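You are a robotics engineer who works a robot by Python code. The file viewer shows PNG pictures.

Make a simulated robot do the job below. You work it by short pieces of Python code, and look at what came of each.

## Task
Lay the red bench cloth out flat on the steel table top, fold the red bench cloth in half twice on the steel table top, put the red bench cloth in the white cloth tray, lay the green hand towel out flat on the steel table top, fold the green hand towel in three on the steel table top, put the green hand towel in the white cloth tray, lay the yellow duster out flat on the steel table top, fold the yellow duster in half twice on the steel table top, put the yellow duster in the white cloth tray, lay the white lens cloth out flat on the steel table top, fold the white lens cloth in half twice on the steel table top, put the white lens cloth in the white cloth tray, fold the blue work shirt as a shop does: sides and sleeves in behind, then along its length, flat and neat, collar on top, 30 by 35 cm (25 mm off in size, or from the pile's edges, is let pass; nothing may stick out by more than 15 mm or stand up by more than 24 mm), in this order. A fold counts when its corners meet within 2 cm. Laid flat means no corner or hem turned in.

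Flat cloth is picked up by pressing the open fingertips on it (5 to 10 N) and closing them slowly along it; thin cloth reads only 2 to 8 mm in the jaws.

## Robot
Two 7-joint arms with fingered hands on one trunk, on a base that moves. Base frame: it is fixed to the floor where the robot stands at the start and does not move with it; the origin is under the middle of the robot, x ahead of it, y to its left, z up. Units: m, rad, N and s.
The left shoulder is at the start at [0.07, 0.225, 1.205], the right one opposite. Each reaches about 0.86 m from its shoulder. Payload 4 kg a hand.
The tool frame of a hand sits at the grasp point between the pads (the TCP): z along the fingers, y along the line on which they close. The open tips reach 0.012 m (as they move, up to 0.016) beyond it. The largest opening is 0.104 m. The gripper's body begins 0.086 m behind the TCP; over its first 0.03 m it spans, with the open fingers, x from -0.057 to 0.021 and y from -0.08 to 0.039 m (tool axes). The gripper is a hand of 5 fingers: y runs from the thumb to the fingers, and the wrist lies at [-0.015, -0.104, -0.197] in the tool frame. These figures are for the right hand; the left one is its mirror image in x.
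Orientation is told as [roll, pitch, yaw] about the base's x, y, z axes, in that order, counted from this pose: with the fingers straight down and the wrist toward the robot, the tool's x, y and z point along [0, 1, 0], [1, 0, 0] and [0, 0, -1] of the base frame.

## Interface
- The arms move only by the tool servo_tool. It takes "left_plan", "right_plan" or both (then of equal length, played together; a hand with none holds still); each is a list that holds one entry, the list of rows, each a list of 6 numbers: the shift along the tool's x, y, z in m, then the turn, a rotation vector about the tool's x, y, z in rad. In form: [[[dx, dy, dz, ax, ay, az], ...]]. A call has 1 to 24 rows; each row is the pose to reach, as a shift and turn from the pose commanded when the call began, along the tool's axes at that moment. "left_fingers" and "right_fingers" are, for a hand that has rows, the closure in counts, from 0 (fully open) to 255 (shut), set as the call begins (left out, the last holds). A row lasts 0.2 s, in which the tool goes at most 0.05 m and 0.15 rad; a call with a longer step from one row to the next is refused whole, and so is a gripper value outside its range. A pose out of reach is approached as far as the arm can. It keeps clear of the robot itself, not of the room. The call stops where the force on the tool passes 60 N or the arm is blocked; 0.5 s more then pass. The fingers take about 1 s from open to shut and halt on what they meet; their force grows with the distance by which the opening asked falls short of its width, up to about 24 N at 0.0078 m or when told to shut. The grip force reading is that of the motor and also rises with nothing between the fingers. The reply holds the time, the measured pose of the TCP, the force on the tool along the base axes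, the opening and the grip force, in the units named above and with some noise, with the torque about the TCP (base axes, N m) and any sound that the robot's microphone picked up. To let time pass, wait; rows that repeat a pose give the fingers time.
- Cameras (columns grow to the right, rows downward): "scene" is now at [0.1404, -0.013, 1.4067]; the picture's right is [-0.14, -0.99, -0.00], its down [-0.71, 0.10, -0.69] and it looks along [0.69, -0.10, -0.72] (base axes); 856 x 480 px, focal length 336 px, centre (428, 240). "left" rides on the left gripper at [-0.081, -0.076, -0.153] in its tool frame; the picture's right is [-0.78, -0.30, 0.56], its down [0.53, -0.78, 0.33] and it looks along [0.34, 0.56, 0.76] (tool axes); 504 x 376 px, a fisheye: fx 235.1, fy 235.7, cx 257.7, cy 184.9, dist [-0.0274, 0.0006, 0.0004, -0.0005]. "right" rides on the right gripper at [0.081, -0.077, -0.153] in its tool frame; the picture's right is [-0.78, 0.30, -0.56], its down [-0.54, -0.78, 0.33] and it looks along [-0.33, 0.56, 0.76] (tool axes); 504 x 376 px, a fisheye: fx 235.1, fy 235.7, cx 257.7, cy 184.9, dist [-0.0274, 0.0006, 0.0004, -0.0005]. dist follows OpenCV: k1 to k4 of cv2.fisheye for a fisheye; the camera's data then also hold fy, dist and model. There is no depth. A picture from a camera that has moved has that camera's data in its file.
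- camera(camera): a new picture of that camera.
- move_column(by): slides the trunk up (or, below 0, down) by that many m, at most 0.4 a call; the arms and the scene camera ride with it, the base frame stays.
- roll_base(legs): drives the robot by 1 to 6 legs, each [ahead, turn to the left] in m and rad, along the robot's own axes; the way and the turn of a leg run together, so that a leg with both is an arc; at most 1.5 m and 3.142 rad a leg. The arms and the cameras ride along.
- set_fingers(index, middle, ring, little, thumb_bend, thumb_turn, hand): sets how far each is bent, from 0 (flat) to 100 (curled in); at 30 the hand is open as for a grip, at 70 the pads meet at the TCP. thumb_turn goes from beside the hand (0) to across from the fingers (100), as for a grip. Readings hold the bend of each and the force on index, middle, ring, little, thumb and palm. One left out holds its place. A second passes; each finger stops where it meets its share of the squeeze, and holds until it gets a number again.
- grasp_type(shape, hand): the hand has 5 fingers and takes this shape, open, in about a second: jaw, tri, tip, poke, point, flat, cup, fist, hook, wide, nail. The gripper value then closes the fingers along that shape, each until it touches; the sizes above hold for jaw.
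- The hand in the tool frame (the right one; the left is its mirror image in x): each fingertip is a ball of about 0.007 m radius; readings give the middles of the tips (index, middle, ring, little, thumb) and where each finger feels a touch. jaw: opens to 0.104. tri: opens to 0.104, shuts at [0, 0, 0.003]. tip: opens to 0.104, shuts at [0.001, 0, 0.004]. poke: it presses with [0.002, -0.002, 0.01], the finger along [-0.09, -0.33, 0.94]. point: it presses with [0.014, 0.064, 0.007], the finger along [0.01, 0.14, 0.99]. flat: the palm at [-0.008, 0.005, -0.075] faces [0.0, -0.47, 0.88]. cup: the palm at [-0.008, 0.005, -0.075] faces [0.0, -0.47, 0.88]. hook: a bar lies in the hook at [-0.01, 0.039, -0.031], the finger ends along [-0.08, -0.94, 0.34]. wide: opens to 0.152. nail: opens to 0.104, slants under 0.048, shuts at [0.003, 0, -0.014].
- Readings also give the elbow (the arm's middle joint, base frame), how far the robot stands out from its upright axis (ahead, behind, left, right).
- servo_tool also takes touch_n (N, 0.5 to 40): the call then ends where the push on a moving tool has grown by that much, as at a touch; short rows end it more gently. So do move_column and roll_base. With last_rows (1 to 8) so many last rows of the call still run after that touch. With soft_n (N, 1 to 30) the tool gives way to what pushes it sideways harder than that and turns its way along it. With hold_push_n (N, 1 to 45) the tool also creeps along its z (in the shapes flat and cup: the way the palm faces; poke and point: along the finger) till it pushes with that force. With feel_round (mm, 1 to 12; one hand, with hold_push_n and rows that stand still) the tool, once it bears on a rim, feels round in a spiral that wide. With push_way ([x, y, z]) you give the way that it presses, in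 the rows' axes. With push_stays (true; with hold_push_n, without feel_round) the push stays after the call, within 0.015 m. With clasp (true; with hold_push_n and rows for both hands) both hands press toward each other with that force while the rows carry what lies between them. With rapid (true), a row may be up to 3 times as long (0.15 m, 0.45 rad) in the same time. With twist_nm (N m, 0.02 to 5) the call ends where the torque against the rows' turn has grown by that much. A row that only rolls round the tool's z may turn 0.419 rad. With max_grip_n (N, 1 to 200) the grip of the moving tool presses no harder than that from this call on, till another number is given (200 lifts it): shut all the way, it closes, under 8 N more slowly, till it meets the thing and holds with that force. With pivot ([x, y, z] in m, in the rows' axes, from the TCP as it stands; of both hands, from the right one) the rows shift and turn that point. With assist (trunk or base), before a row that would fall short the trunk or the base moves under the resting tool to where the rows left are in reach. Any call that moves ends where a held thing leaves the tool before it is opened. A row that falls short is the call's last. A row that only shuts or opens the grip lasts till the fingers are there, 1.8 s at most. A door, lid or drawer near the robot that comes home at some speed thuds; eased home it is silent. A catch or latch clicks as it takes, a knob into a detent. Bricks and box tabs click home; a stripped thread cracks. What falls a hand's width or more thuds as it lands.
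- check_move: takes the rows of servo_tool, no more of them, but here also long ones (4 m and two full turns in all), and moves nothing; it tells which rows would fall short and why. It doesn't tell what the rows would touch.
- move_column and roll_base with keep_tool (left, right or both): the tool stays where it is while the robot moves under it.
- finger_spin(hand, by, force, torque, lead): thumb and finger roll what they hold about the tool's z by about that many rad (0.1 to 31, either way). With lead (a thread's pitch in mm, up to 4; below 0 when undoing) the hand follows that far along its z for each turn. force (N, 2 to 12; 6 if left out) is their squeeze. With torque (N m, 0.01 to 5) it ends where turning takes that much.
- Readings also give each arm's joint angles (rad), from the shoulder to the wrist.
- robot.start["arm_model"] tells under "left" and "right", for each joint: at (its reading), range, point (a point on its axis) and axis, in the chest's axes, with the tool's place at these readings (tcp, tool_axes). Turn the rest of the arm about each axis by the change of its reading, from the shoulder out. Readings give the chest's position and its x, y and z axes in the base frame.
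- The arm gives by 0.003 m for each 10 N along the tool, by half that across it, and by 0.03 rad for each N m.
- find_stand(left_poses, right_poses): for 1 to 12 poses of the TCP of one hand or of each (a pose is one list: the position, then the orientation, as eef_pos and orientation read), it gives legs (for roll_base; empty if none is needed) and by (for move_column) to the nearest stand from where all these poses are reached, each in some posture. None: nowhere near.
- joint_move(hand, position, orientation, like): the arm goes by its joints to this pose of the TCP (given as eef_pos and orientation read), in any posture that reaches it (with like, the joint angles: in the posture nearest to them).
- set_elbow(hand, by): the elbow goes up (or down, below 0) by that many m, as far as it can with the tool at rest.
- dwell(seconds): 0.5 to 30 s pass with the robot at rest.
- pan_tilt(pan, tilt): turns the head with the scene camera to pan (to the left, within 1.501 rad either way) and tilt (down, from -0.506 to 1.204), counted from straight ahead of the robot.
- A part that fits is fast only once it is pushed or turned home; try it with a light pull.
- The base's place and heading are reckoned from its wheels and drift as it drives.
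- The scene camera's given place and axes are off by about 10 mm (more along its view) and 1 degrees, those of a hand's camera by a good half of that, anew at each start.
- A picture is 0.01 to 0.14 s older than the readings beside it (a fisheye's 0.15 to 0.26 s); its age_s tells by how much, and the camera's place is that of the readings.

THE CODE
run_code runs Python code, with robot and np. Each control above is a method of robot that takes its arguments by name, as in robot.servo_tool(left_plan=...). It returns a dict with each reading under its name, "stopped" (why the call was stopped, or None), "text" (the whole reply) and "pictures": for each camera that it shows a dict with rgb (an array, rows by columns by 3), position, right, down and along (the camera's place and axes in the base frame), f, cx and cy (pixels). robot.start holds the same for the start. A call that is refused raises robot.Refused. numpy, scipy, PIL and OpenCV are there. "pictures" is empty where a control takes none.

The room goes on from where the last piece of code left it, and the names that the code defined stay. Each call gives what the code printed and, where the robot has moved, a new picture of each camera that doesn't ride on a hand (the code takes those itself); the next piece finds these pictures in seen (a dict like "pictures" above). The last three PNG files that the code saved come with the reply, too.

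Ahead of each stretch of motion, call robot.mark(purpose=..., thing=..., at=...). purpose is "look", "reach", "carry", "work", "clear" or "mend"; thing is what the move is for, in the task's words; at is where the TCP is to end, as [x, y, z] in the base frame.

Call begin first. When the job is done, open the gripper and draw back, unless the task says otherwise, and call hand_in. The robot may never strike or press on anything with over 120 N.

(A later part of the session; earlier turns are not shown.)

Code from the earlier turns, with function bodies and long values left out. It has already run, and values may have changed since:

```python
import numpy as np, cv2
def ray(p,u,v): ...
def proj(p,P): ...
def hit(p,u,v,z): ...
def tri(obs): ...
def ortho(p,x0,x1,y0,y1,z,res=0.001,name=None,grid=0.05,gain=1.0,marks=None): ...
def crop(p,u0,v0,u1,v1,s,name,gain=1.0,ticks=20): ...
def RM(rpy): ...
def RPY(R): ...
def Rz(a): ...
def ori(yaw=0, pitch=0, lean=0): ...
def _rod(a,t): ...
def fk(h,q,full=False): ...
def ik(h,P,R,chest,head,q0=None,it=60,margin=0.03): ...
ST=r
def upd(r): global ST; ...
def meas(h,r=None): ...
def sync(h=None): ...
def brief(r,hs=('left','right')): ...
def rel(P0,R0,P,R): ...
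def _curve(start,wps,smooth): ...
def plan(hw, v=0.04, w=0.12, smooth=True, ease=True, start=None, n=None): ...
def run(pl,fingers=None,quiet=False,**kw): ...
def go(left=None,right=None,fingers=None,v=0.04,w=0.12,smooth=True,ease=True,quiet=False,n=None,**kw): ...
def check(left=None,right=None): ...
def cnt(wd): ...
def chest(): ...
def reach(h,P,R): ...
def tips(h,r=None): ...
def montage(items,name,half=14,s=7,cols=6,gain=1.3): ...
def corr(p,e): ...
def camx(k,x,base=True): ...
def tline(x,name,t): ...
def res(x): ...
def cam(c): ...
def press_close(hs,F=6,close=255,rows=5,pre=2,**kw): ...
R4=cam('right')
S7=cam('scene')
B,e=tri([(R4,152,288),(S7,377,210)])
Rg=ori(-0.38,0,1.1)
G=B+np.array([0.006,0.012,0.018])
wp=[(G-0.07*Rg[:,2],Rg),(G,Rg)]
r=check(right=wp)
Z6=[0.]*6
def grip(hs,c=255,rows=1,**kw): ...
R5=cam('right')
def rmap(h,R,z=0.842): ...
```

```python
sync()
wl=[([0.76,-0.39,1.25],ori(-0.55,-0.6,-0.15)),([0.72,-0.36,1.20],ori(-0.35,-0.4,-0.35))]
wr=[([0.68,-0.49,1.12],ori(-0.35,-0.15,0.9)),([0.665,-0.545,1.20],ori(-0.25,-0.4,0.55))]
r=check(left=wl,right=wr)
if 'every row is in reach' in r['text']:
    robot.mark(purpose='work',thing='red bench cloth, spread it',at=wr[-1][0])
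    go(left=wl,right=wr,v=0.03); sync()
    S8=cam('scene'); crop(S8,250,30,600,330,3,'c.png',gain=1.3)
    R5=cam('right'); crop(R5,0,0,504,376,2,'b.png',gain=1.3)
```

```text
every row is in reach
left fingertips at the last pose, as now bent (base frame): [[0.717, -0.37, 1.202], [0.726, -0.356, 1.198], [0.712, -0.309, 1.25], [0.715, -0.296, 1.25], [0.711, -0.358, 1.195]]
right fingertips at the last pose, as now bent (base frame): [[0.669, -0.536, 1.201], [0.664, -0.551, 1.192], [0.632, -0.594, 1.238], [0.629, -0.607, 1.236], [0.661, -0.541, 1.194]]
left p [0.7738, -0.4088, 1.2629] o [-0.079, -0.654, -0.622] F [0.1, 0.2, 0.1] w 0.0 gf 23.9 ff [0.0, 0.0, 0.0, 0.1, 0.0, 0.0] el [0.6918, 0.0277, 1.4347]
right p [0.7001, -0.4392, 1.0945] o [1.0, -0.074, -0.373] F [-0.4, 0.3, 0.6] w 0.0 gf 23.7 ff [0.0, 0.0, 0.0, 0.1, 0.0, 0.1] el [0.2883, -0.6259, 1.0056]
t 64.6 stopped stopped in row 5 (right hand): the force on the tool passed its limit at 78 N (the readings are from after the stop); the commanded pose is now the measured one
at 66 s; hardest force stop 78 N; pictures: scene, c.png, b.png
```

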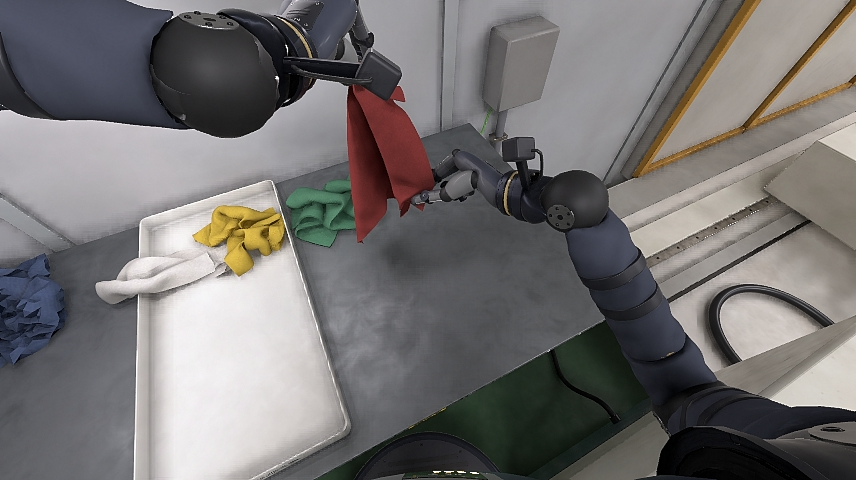

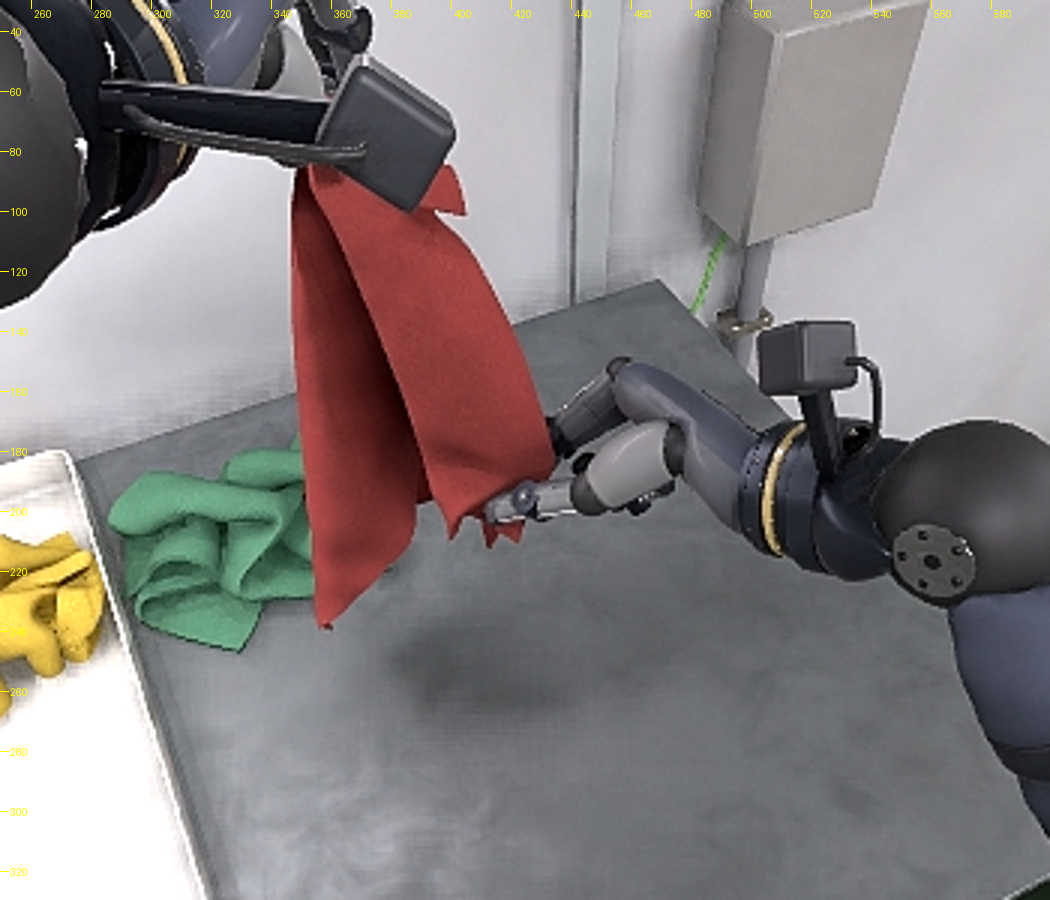

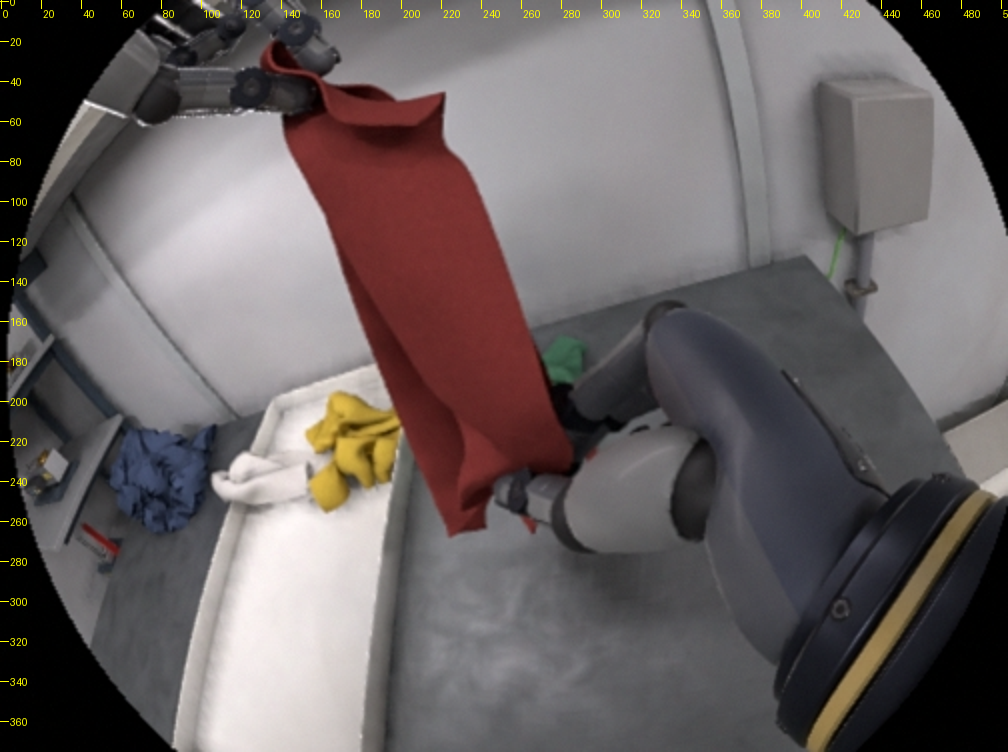

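```python
st={'left':(np.array([0.7798,-0.4229,1.2667]),RM([-0.001,-0.702,-0.705])),'right':(np.array([0.7347,-0.3664,1.0826]),RM([1.106,-0.001,-0.381]))}
pl=plan({'left':wl,'right':wr},0.03,0.12,start=st)
for a,b in zip(pl['left'],pl['right']): print(a[0],b[0],round(np.linalg.norm(a[0]-b[0]),3))
print(ST['text'])
L6=cam('left'); crop(L6,0,0,504,376,2,'a.png',gain=1.3)
S8=cam('scene'); crop(S8,370,150,470,230,9,'c.png',gain=1.5)
```

```text
[ 0.7796 -0.421   1.2666] [ 0.7298 -0.3764  1.0828] 0.196
[ 0.7785 -0.4167  1.2658] [ 0.7198 -0.3971  1.0849] 0.191
[ 0.7756 -0.4107  1.2635] [ 0.7076 -0.4229  1.0903] 0.187
[ 0.7715 -0.4045  1.2601] [ 0.6968 -0.4466  1.0981] 0.183
[ 0.7664 -0.3979  1.2558] [ 0.6879 -0.468   1.1077] 0.182
[ 0.7609 -0.3912  1.2509] [ 0.681  -0.487   1.1182] 0.182
[ 0.7543 -0.3841  1.2439] [ 0.6756 -0.5039  1.1312] 0.182
[ 0.745  -0.3767  1.2325] [ 0.6709 -0.5192  1.1497] 0.181
[ 0.7338 -0.3689  1.218 ] [ 0.6672 -0.5327  1.1723] 0.183
[ 0.7245 -0.3629  1.2058] [ 0.6655 -0.5414  1.191 ] 0.189
[ 0.72 -0.36  1.2 ] [ 0.665 -0.545  1.2  ] 0.193
t: 64.6
left_eef_pos: [0.7738, -0.4088, 1.2629]
left_orientation: [-0.079, -0.654, -0.622]
left_force: [0.1, 0.2, 0.1]
left_ft_torque: [-0.02, 0.02, 0.02]
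left_gripper_width: 0.0
left_gripper_force: 23.9
left_shape: tri
left_bend: [71.0, 71.0, 100.0, 100.0, 68.0, 100.0]
left_finger forces: [0.0, 0.0, 0.0, 0.1, 0.0, 0.0]
left_fingertips: [[-0.009, 0.0009, 0.0043], [0.0078, 0.0025, 0.0039], [0.0255, -0.004, -0.066], [0.037, -0.0044, -0.0706], [0.0001, -0.011, 0.0034]]
left_joint angles: [-1.005, 2.548, 1.215, 2.224, 0.532, -1.117, 1.826]
left_elbow: [0.6918, 0.0277, 1.4347]
right_eef_pos: [0.7001, -0.4392, 1.0945]
right_orientation: [1.0, -0.074, -0.373]
right_force: [-0.4, 0.3, 0.6]
right_ft_torque: [0.01, -0.01, 0.01]
right_gripper_width: 0.0
right_gripper_force: 23.7
right_shape: tri
right_bend: [70.0, 73.0, 100.0, 100.0, 70.0, 100.0]
right_finger forces: [0.0, 0.0, 0.0, 0.1, 0.0, 0.1]
right_fingertips: [[0.0085, 0.0006, 0.0043], [-0.0091, -0.0033, 0.0017], [-0.0249, -0.0037, -0.0657], [-0.0368, -0.0051, -0.0708], [0.0012, -0.0061, 0.0037]]
right_joint angles: [0.251, 0.433, -0.319, 2.225, 0.782, -1.075, 1.016]
right_elbow: [0.2883, -0.6259, 1.0056]
left joints allow a turn about the tool's z of: [0.873, -0.175]
right joints allow a turn about the tool's z of: [1.92, -3.84]
trunk travel left (down, up): [-0.784, 0.156]
robot x, y, heading: [0.2612, -0.229, -0.359]
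stands out: [0.569, 0.27, 0.466, 0.429]
chest position: [0.2599, -0.2324, 1.2885]
chest axes: [[0.9361, -0.3518, -0.0006], [0.3518, 0.9361, 0.0004], [0.0004, -0.0005, 1.0]]
head pan, tilt: [-0.099, 0.949]
stops so far: 3, the hardest at 78 N
stopped in row 5 (right hand): the force on the tool passed its limit at 78 N (the readings are from after the stop); the commanded pose is now the measured one
at 71 s; pictures: a.png, c.png
```

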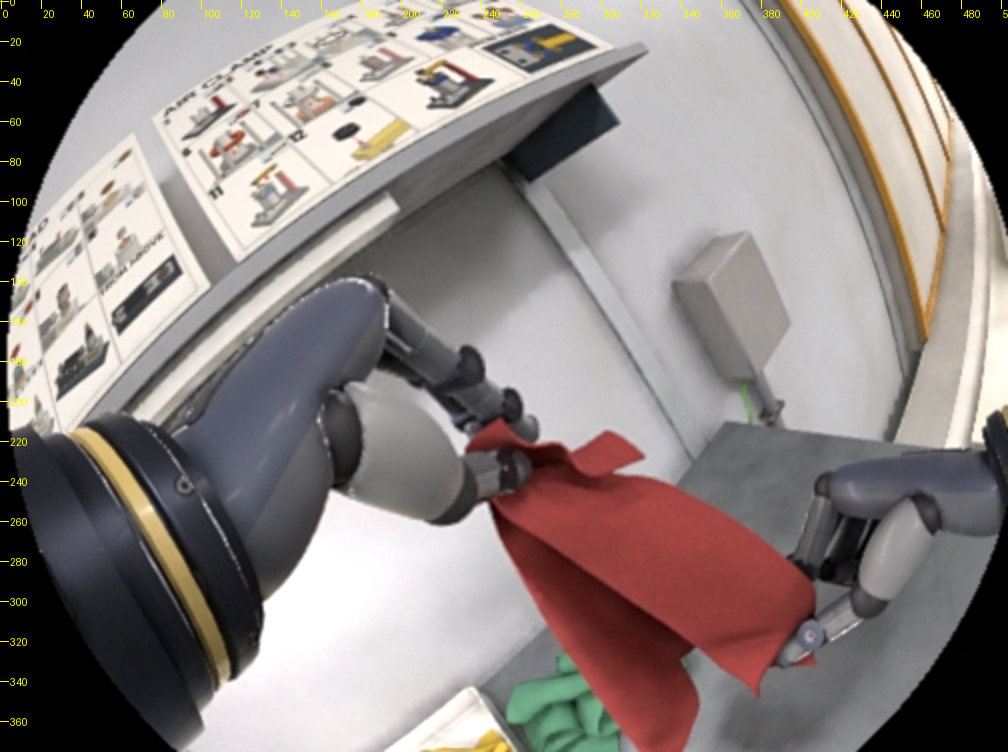

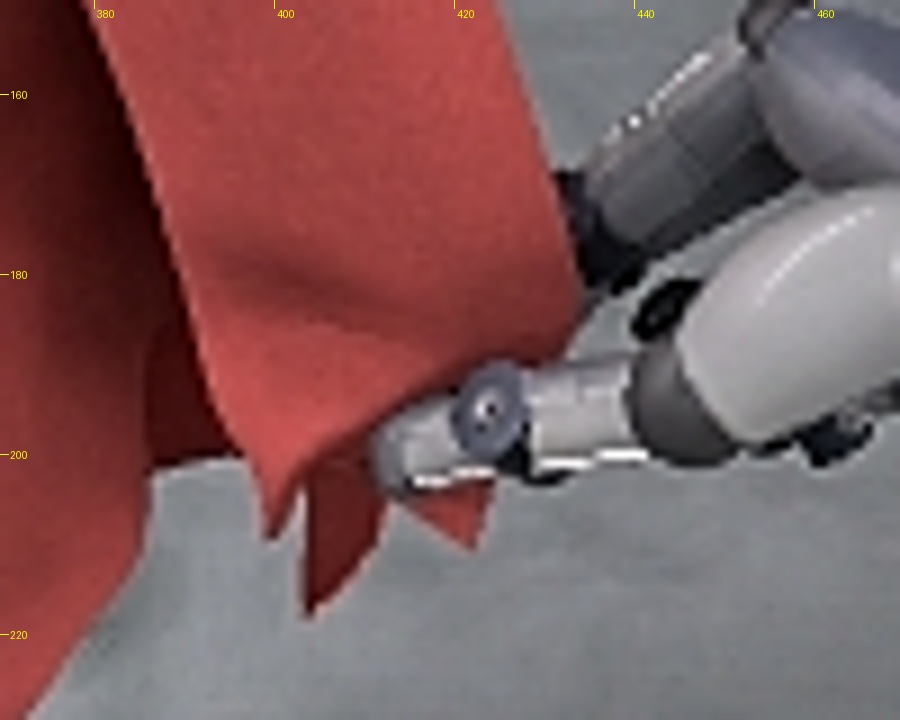

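```python
sync()
wl=[([0.755,-0.385,1.245],ori(-0.5,-0.55,-0.2)),([0.72,-0.36,1.20],ori(-0.35,-0.4,-0.35))]
wr=[([0.675,-0.505,1.13],ori(-0.32,-0.2,0.85)),([0.665,-0.545,1.20],ori(-0.25,-0.4,0.55))]
r=check(left=wl,right=wr)
if 'every row is in reach' in r['text']:
    r=go(left=wl,right=wr,v=0.025,w=0.08,fingers={'left':255,'right':255},max_grip_n=10); sync()
    print(r['left_fingertips'],r['right_fingertips'],r['left_joint angles'])
    R5=cam('right'); crop(R5,0,0,504,376,2,'b.png',gain=1.3)
    L6=cam('left'); crop(L6,0,0,504,376,2,'a.png',gain=1.3)
```

```text
every row is in reach
left fingertips at the last pose, as now bent (base frame): [[0.717, -0.368, 1.201], [0.726, -0.354, 1.197], [0.712, -0.307, 1.249], [0.715, -0.295, 1.249], [0.711, -0.356, 1.194]]
right fingertips at the last pose, as now bent (base frame): [[0.667, -0.534, 1.201], [0.662, -0.55, 1.192], [0.631, -0.593, 1.238], [0.628, -0.605, 1.236], [0.661, -0.54, 1.195]]
left p [0.7713, -0.4011, 1.2608] o [-0.101, -0.632, -0.596] F [1.2, -0.3, -0.6] w 0.0 gf 13.0 ff [0.1, 0.1, 0.0, 0.1, 0.1, 0.0] el [0.6914, 0.0327, 1.4358]
right p [0.693, -0.4527, 1.0985] o [0.973, -0.1, -0.363] F [-0.4, 0.1, 0.7] w 0.0 gf 12.7 ff [0.0, 0.0, 0.0, 0.1, 0.0, 0.1] el [0.2787, -0.6357, 1.006]
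t 72.6 stopped stopped in row 3 (right hand): the force on the tool passed its limit at 80 N (the readings are from after the stop); the commanded pose is now the measured one 
[[-0.0102, -0.0007, 0.0036], [0.0088, 0.0029, 0.0038], [0.0255, -0.004, -0.066], [0.037, -0.0044, -0.0706], [0.0012, -0.0121, 0.0036]] [[0.0114, 0.0039, 0.0046], [-0.0124, -0.0029, 0.0021], [-0.0249, -0.0037, -0.0657], [-0.0368, -0.0051, -0.0708], [0.0016, -0.0057, 0.0035]] [-0.998, 2.531, 1.215, 2.236, 0.564, -1.115, 1.831]
at 74 s; hardest force stop 80 N; pictures: scene, b.png, a.png
```

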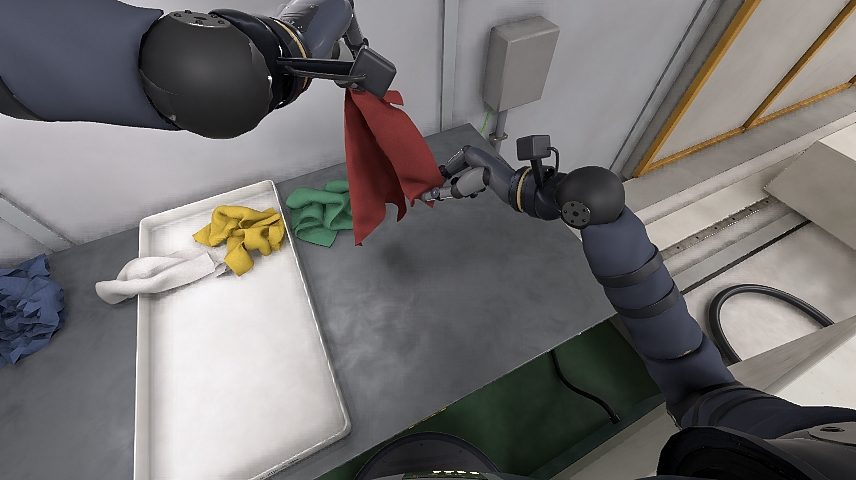

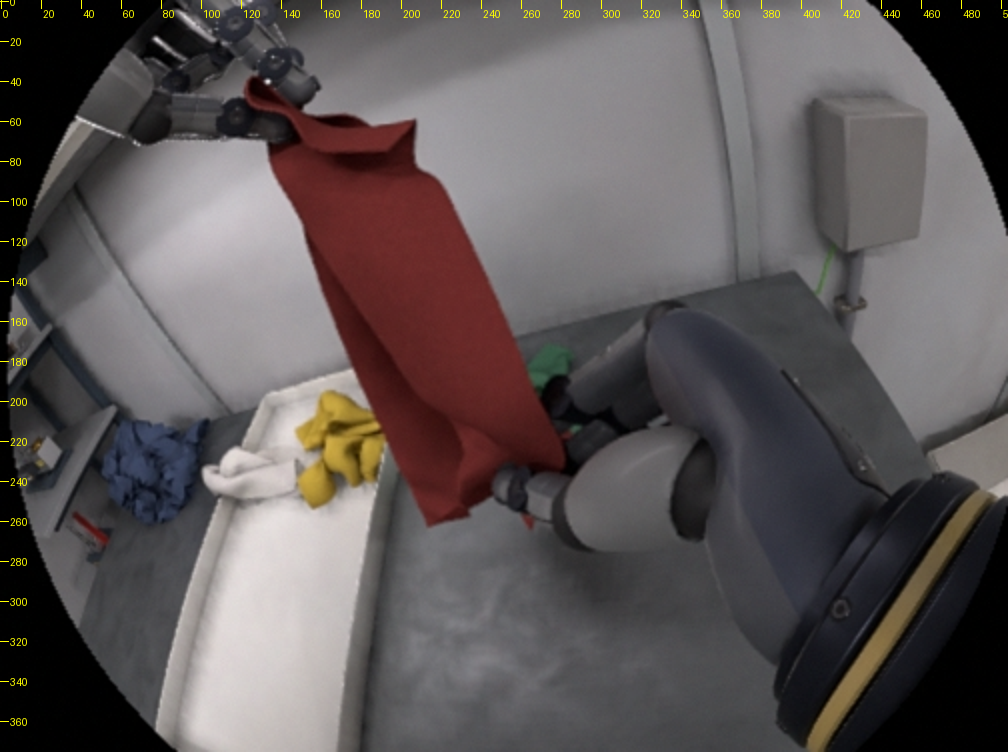

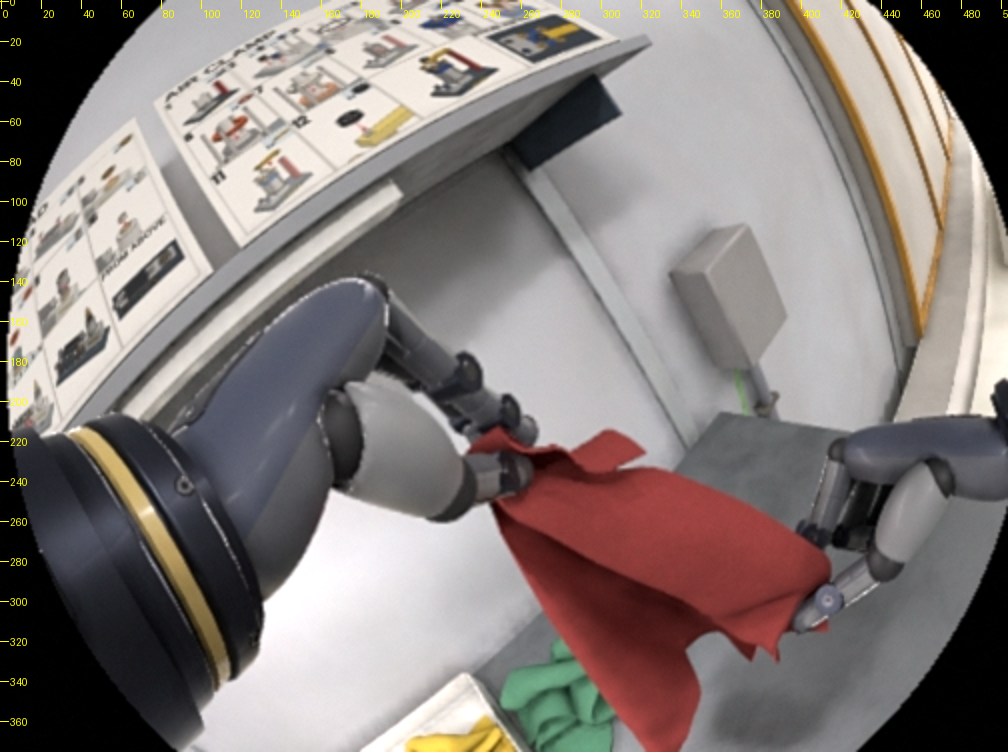

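```python
robot.mark(purpose='mend',thing='red bench cloth, wedged right pinch',at=[0.70,-0.44,1.09])
r=grip(['right'],cnt(0.045)); sync()
print(r['right_fingertips'])
r=upd(robot.dwell(seconds=1.0))
R5=cam('right'); crop(R5,100,100,360,330,4,'b.png',gain=1.5)
S8=cam('scene'); crop(S8,320,130,470,260,6,'c.png',gain=1.5)
```

```text
right p [0.6925, -0.4525, 1.0988] o [0.973, -0.1, -0.363] F [0.2, 0.4, 1.2] w 0.046 gf 0.0 ff [0.1, 0.0, 0.1, 0.1, 0.0, 0.1] el [0.2825, -0.6364, 1.0047]
t 76.0 stopped None 
[[0.0093, 0.0307, 0.0041], [-0.009, 0.0301, 0.0044], [-0.0248, -0.0072, -0.0562], [-0.036, -0.0079, -0.062], [0.0001, -0.0305, 0.0034]]
at 79 s; pictures: scene, b.png, c.png
```

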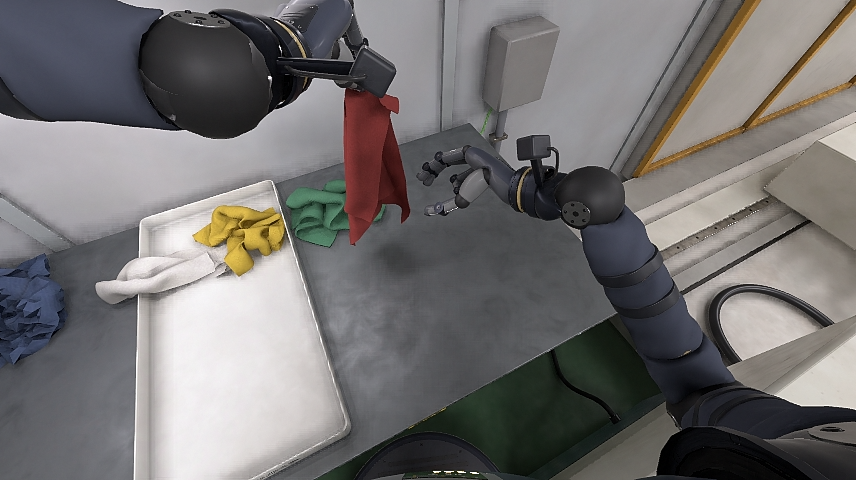

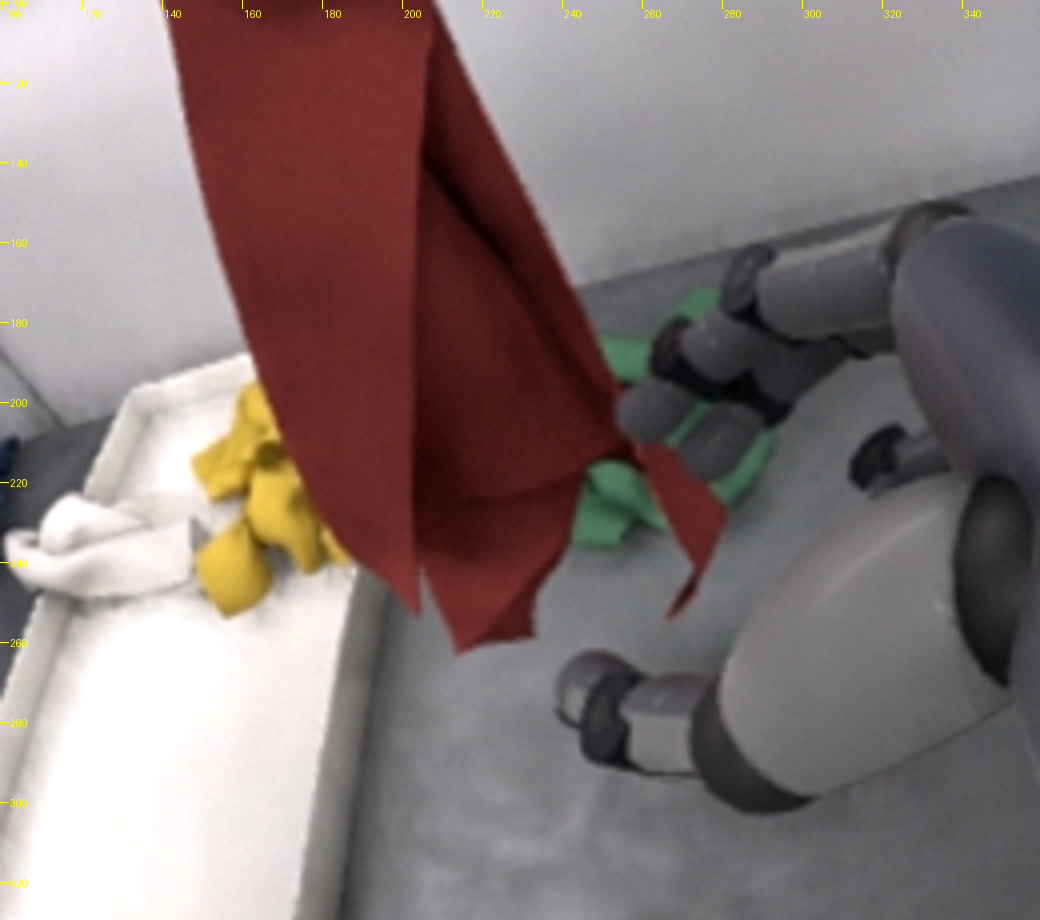

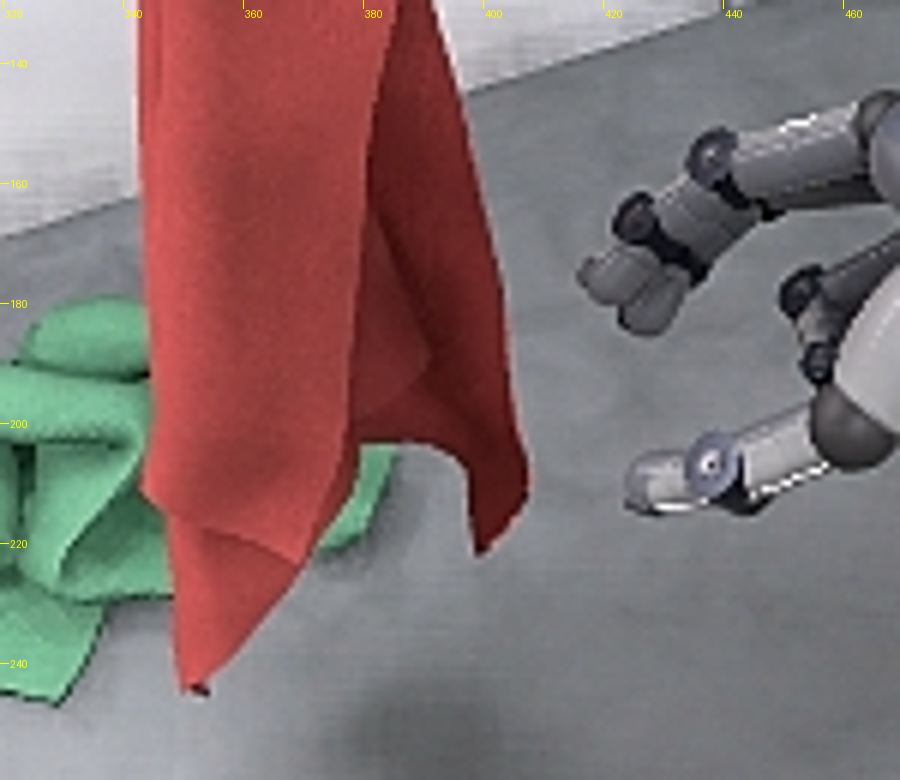

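```python
B,e=tri([(R5,204,253),(S8,369,223)]); print(B,e)
Rg=ori(-0.38,0,1.0)
G=B+np.array([0.008,0.012,0.017])
if max(e)<0.004:
    robot.mark(purpose='mend',thing='red bench cloth, second corner',at=[float(v) for v in G])
    go(right=[(G-0.045*Rg[:,2],Rg),(G,Rg)],v=0.025); sync()
    r=grip(['right'],255,rows=1,max_grip_n=5); print(r['right_fingertips'],r['right_bend'])
    R5=cam('right'); crop(R5,130,130,350,330,4,'b.png',gain=1.5)
    r=robot.camera(camera='scene'); print({k:r[k] for k in r if k.startswith('right')})
```

```text
[ 0.7295 -0.3614  1.0389] [0.0004, 0.0004]
right p [0.7385, -0.3487, 1.0557] o [0.994, 0.003, -0.376] F [0.4, 0.8, -0.5] w 0.0463 gf 0.1 ff [0.0, 0.0, 0.1, 0.0, 0.0, 0.0] el [0.332, -0.5638, 0.9848]
t 81.1 stopped None 
right p [0.7383, -0.3486, 1.0562] o [0.994, 0.003, -0.376] F [-0.2, 0.0, -0.4] w 0.0 gf 0.6 ff [0.1, 0.0, 0.0, 0.1, 0.0, 0.0] el [0.332, -0.5638, 0.9848]
t 83.7 stopped None 
[[0.0102, 0.0018, 0.0034], [-0.0092, 0.0046, 0.0045], [-0.025, -0.0063, -0.0548], [-0.036, -0.0079, -0.062], [0.0002, -0.0088, 0.0042]] [70.0, 70.0, 95.0, 96.0, 70.0, 100.0]
{}
at 85 s; pictures: scene, b.png
```

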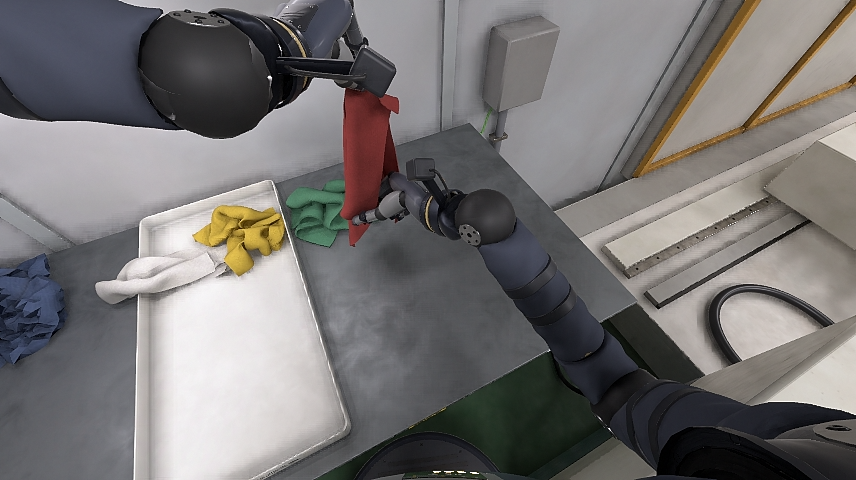

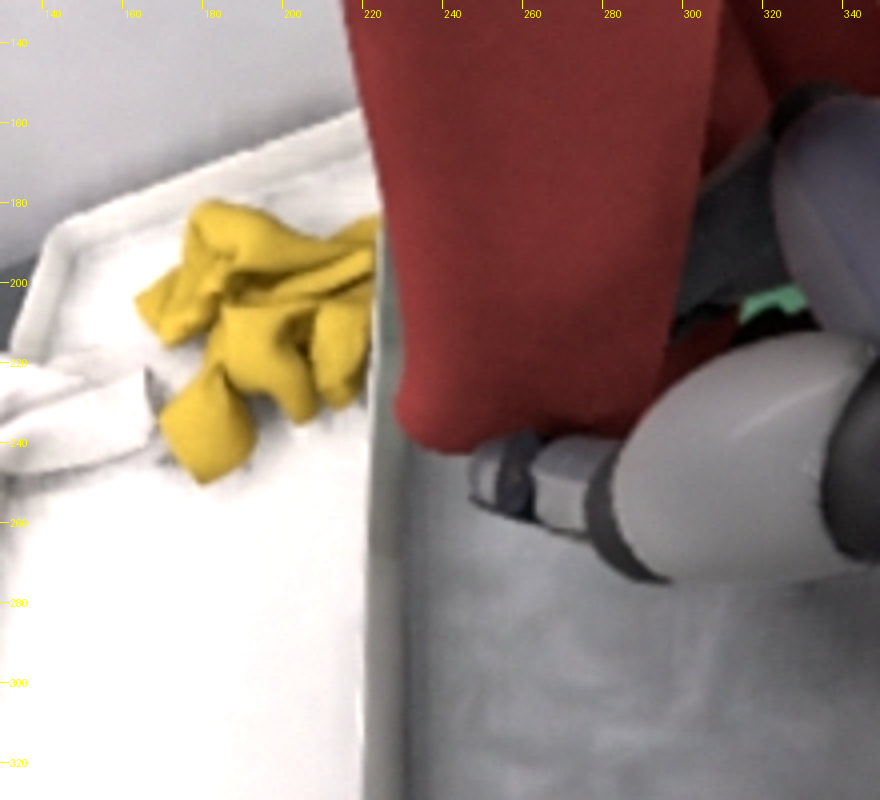

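```python
sync()
wl=[([0.765,-0.39,1.25],ori(-0.55,-0.58,-0.15))]
wr=[([0.695,-0.45,1.08],ori(-0.35,-0.1,0.95))]
r=go(left=wl,right=wr,v=0.025,w=0.08,max_grip_n=5); sync()
print(r['left_fingertips'],r['right_fingertips'],r['right_bend'])
R5=cam('right'); crop(R5,0,0,504,376,2,'b.png',gain=1.3)
```

```text
left p [0.7625, -0.3892, 1.2493] o [-0.148, -0.584, -0.554] F [-0.5, 0.2, -0.4] w 0.0 gf 4.9 ff [0.0, 0.1, 0.1, 0.0, 0.0, 0.0] el [0.6923, 0.0432, 1.4308]
right p [0.6933, -0.45, 1.0793] o [0.953, -0.102, -0.357] F [-0.5, -0.3, 0.3] w 0.0 gf 4.6 ff [0.0, 0.0, 0.0, 0.0, 0.0, 0.0] el [0.2711, -0.6433, 1.0113]
t 91.7 stopped None 
[[-0.0076, -0.0015, 0.0032], [0.0074, 0.0037, 0.0051], [0.025, -0.0051, -0.0652], [0.0363, -0.0053, -0.0704], [0.0015, -0.0125, 0.0043]] [[0.0102, 0.0016, 0.0037], [-0.0092, 0.0046, 0.0045], [-0.0252, -0.0056, -0.0643], [-0.0367, -0.0053, -0.0695], [0.0002, -0.0088, 0.0042]] [70.0, 70.0, 100.0, 100.0, 70.0, 100.0]
at 92 s; pictures: scene, b.png
```

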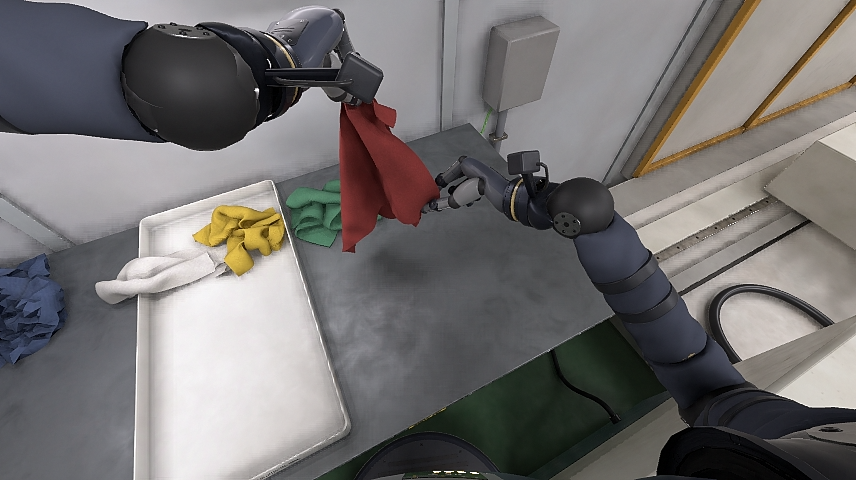

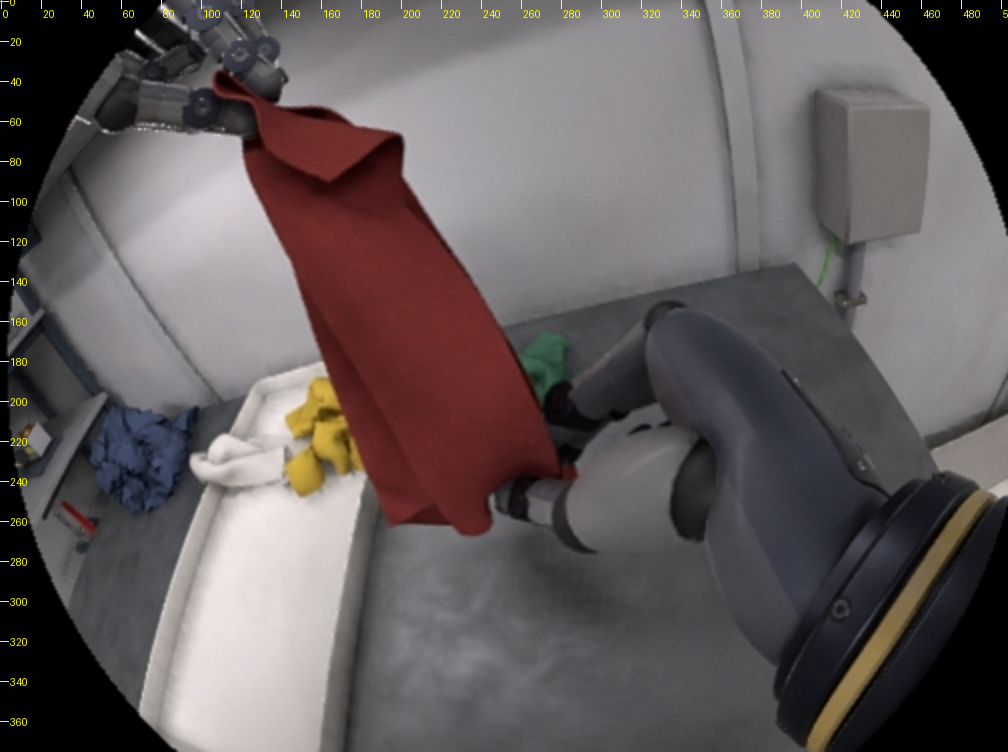

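```python
wl=[([0.745,-0.37,1.225],ori(-0.45,-0.5,-0.25)),([0.72,-0.35,1.20],ori(-0.35,-0.4,-0.35))]
wr=[([0.675,-0.515,1.125],ori(-0.32,-0.25,0.8)),([0.665,-0.55,1.20],ori(-0.25,-0.4,0.55))]
robot.mark(purpose='work',thing='red bench cloth, spread it',at=wr[-1][0])
r=go(left=wl,right=wr,v=0.025,w=0.08); sync()
print(r['left_fingertips'],r['right_fingertips'],r['left_joint angles'])
R5=cam('right'); crop(R5,0,0,504,376,2,'b.png',gain=1.3)
L6=cam('left'); crop(L6,0,0,504,376,2,'a.png',gain=1.3)
```

```text
left p [0.7206, -0.3513, 1.2006] o [-0.359, -0.398, -0.344] F [-0.7, -3.2, 0.1] w 0.0 gf 5.0 ff [0.0, 0.0, 0.0, 0.0, 0.0, 0.0] el [0.6855, 0.061, 1.4296]
right p [0.6653, -0.5492, 1.2016] o [0.548, -0.403, -0.248] F [0.0, 3.8, -0.8] w 0.0 gf 5.4 ff [0.1, 0.0, 0.1, 0.0, 0.0, 0.0] el [0.2785, -0.7428, 1.1081]
t 95.1 stopped None 
[[-0.0076, -0.0015, 0.0032], [0.0074, 0.0037, 0.0051], [0.025, -0.0051, -0.0652], [0.0363, -0.0053, -0.0704], [0.0009, -0.0128, 0.0046]] [[0.0102, 0.0016, 0.0037], [-0.0091, 0.0044, 0.0043], [-0.0252, -0.0056, -0.0643], [-0.0367, -0.0053, -0.0695], [0.0002, -0.0088, 0.0042]] [-0.979, 2.447, 1.131, 2.442, 0.654, -1.173, 2.152]
at 97 s; pictures: scene, b.png, a.png
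```

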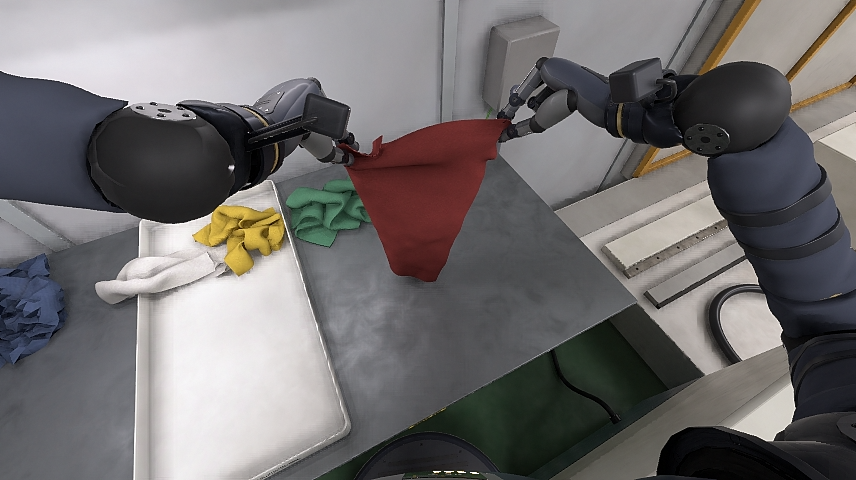

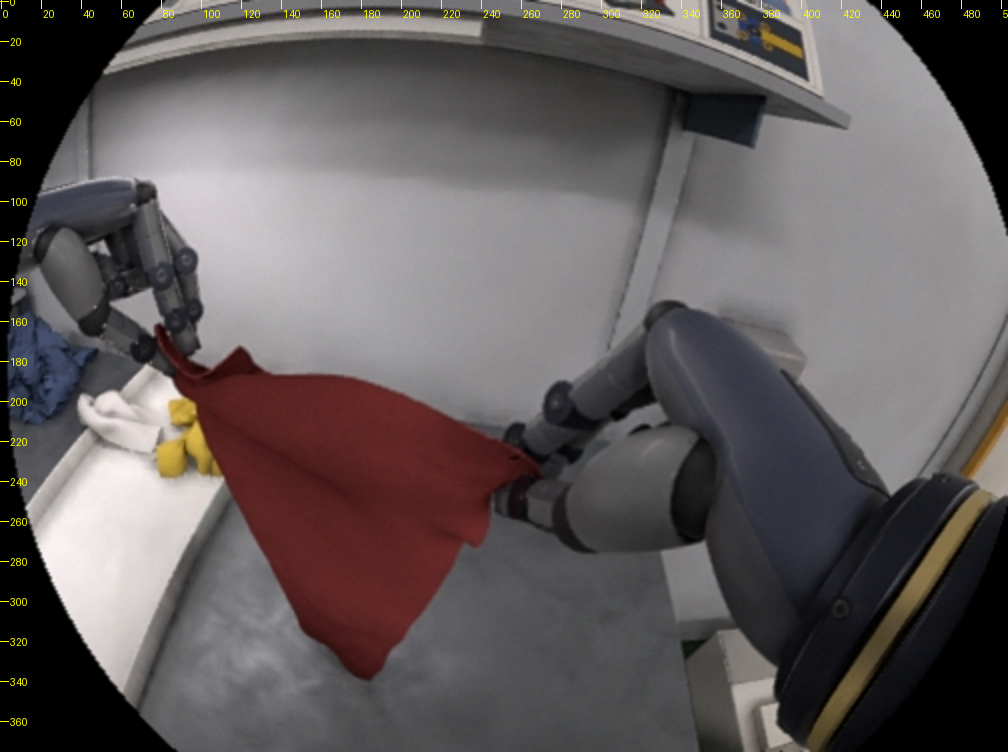

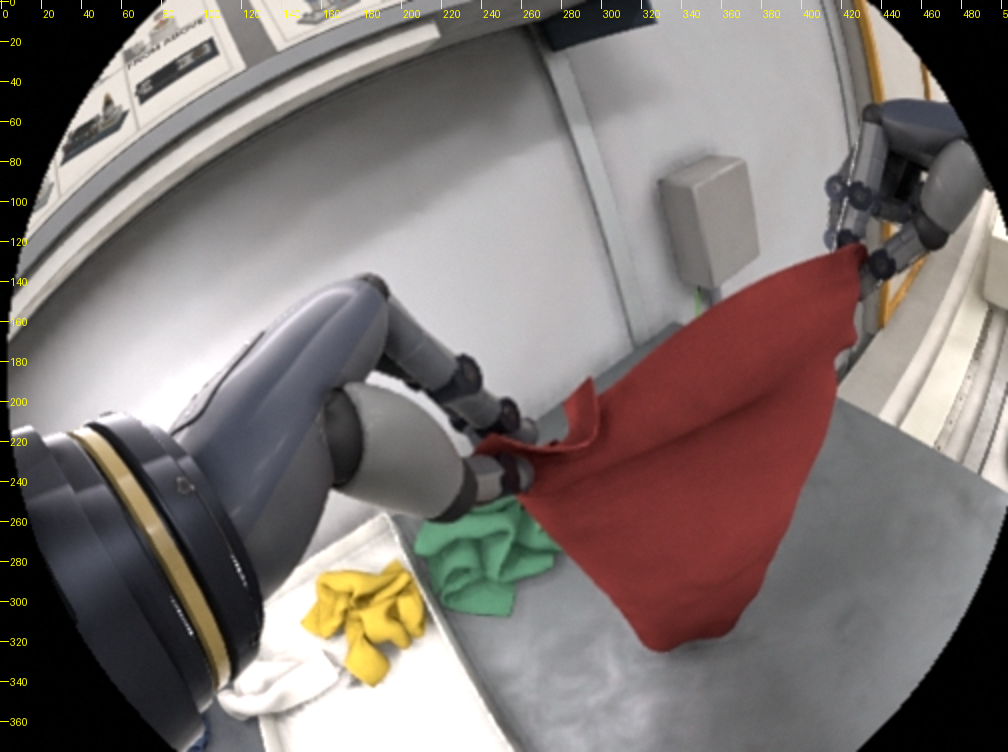

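```python
wl=[([0.725,-0.31,1.205],ori(-0.35,-0.35,-0.45)),([0.77,-0.30,1.07],ori(-0.35,0,-0.95))]
wr=[([0.675,-0.54,1.215],ori(-0.25,-0.42,0.5)),([0.72,-0.48,1.29],ori(-0.25,-0.6,0.3))]
r=check(left=wl,right=wr)
if 'every row is in reach' in r['text']:
    robot.mark(purpose='mend',thing='red bench cloth, grip the left corner anew',at=wl[-1][0])
    grip(['left'],cnt(0.045))
    r=go(left=wl,right=wr,v=0.025,w=0.08); sync()
    print(r['left_joint angles'])
    L6=cam('left'); crop(L6,0,0,504,376,2,'a.png',gain=1.3)
    S8=cam('scene'); crop(S8,330,40,520,280,4,'c.png',gain=1.5)
```

```text
left hand would fall short: row 2 (row 2: joint 1, 7 at its end (1 is at the shoulder); short by 0.009 m and 0.035 rad; another posture of the arm reaches the last pose; with assist the robot looks for a place from which the rows are in reach)
left fingertips at the last pose, as now bent (base frame): [[0.767, -0.306, 1.075], [0.775, -0.301, 1.061], [0.789, -0.235, 1.088], [0.793, -0.225, 1.081], [0.758, -0.298, 1.067]]
right fingertips at the last pose, as now bent (base frame): [[0.724, -0.472, 1.289], [0.725, -0.491, 1.286], [0.676, -0.515, 1.33], [0.672, -0.528, 1.331], [0.716, -0.48, 1.281]]
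at 99 s; pictures: scene
```

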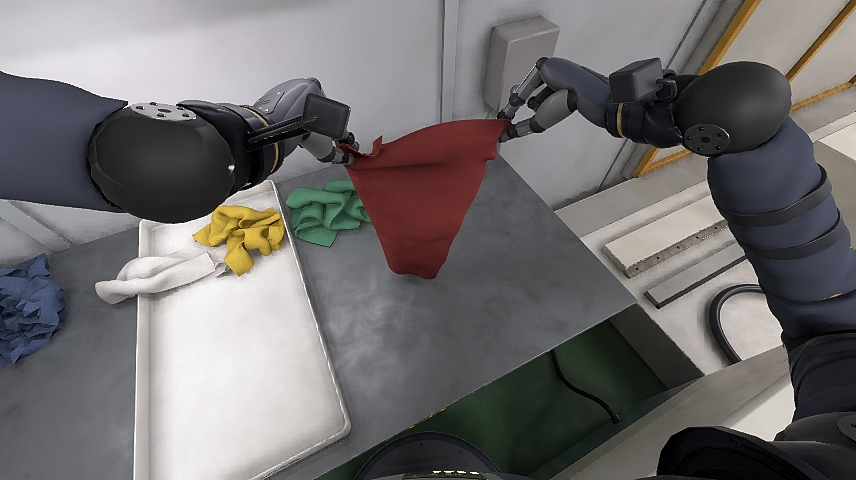

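```python
robot.mark(purpose='mend',thing='red bench cloth, grip the left corner anew',at=[0.77,-0.30,1.07])
grip(['left'],cnt(0.045))
wl=[([0.73,-0.32,1.20],ori(-0.35,-0.35,-0.4)),([0.77,-0.30,1.14],ori(-0.35,-0.15,-0.6))]
r=go(left=wl,right=wr,v=0.025,w=0.08); sync()
r=upd(robot.set_elbow(hand='left',by=-0.35)); brief(r,['left']); sync()
print(r['left_joint angles'])
L6=cam('left'); crop(L6,0,0,504,376,2,'a.png',gain=1.3)
S8=cam('scene'); crop(S8,330,40,520,280,4,'c.png',gain=1.5)
```

```text
left p [0.7211, -0.3509, 1.2008] o [-0.356, -0.398, -0.345] F [0.6, 0.2, -0.5] w 0.0454 gf 0.2 ff [0.0, 0.0, 0.0, 0.1, 0.0, 0.0] el [0.685, 0.0594, 1.4302]
t 99.9 stopped None 
left p [0.7703, -0.3028, 1.1407] o [-0.597, -0.155, -0.35] F [0.1, -0.3, 0.3] w 0.0455 gf 0.1 ff [0.0, 0.0, 0.0, 0.0, 0.0, 0.1] el [0.658, 0.1439, 1.392]
right p [0.7219, -0.4809, 1.289] o [0.303, -0.601, -0.251] F [0.4, 0.3, -0.1] w 0.0 gf 4.7 ff [0.1, 0.0, 0.1, 0.0, 0.0, 0.0] el [0.4365, -0.7038, 1.1573]
t 102.3 stopped None 
left p [0.77, -0.3028, 1.141] o [-0.594, -0.154, -0.347] F [0.4, -0.7, -0.2] w 0.0455 gf 0.1 ff [0.0, 0.0, 0.1, 0.0, 0.0, 0.1] el [0.6574, 0.1516, 1.3587]
t 103.6 stopped None 
[-1.096, 2.1, 0.997, 2.281, 0.735, -0.63, 1.911]
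at 105 s; pictures: scene, a.png, c.png
```

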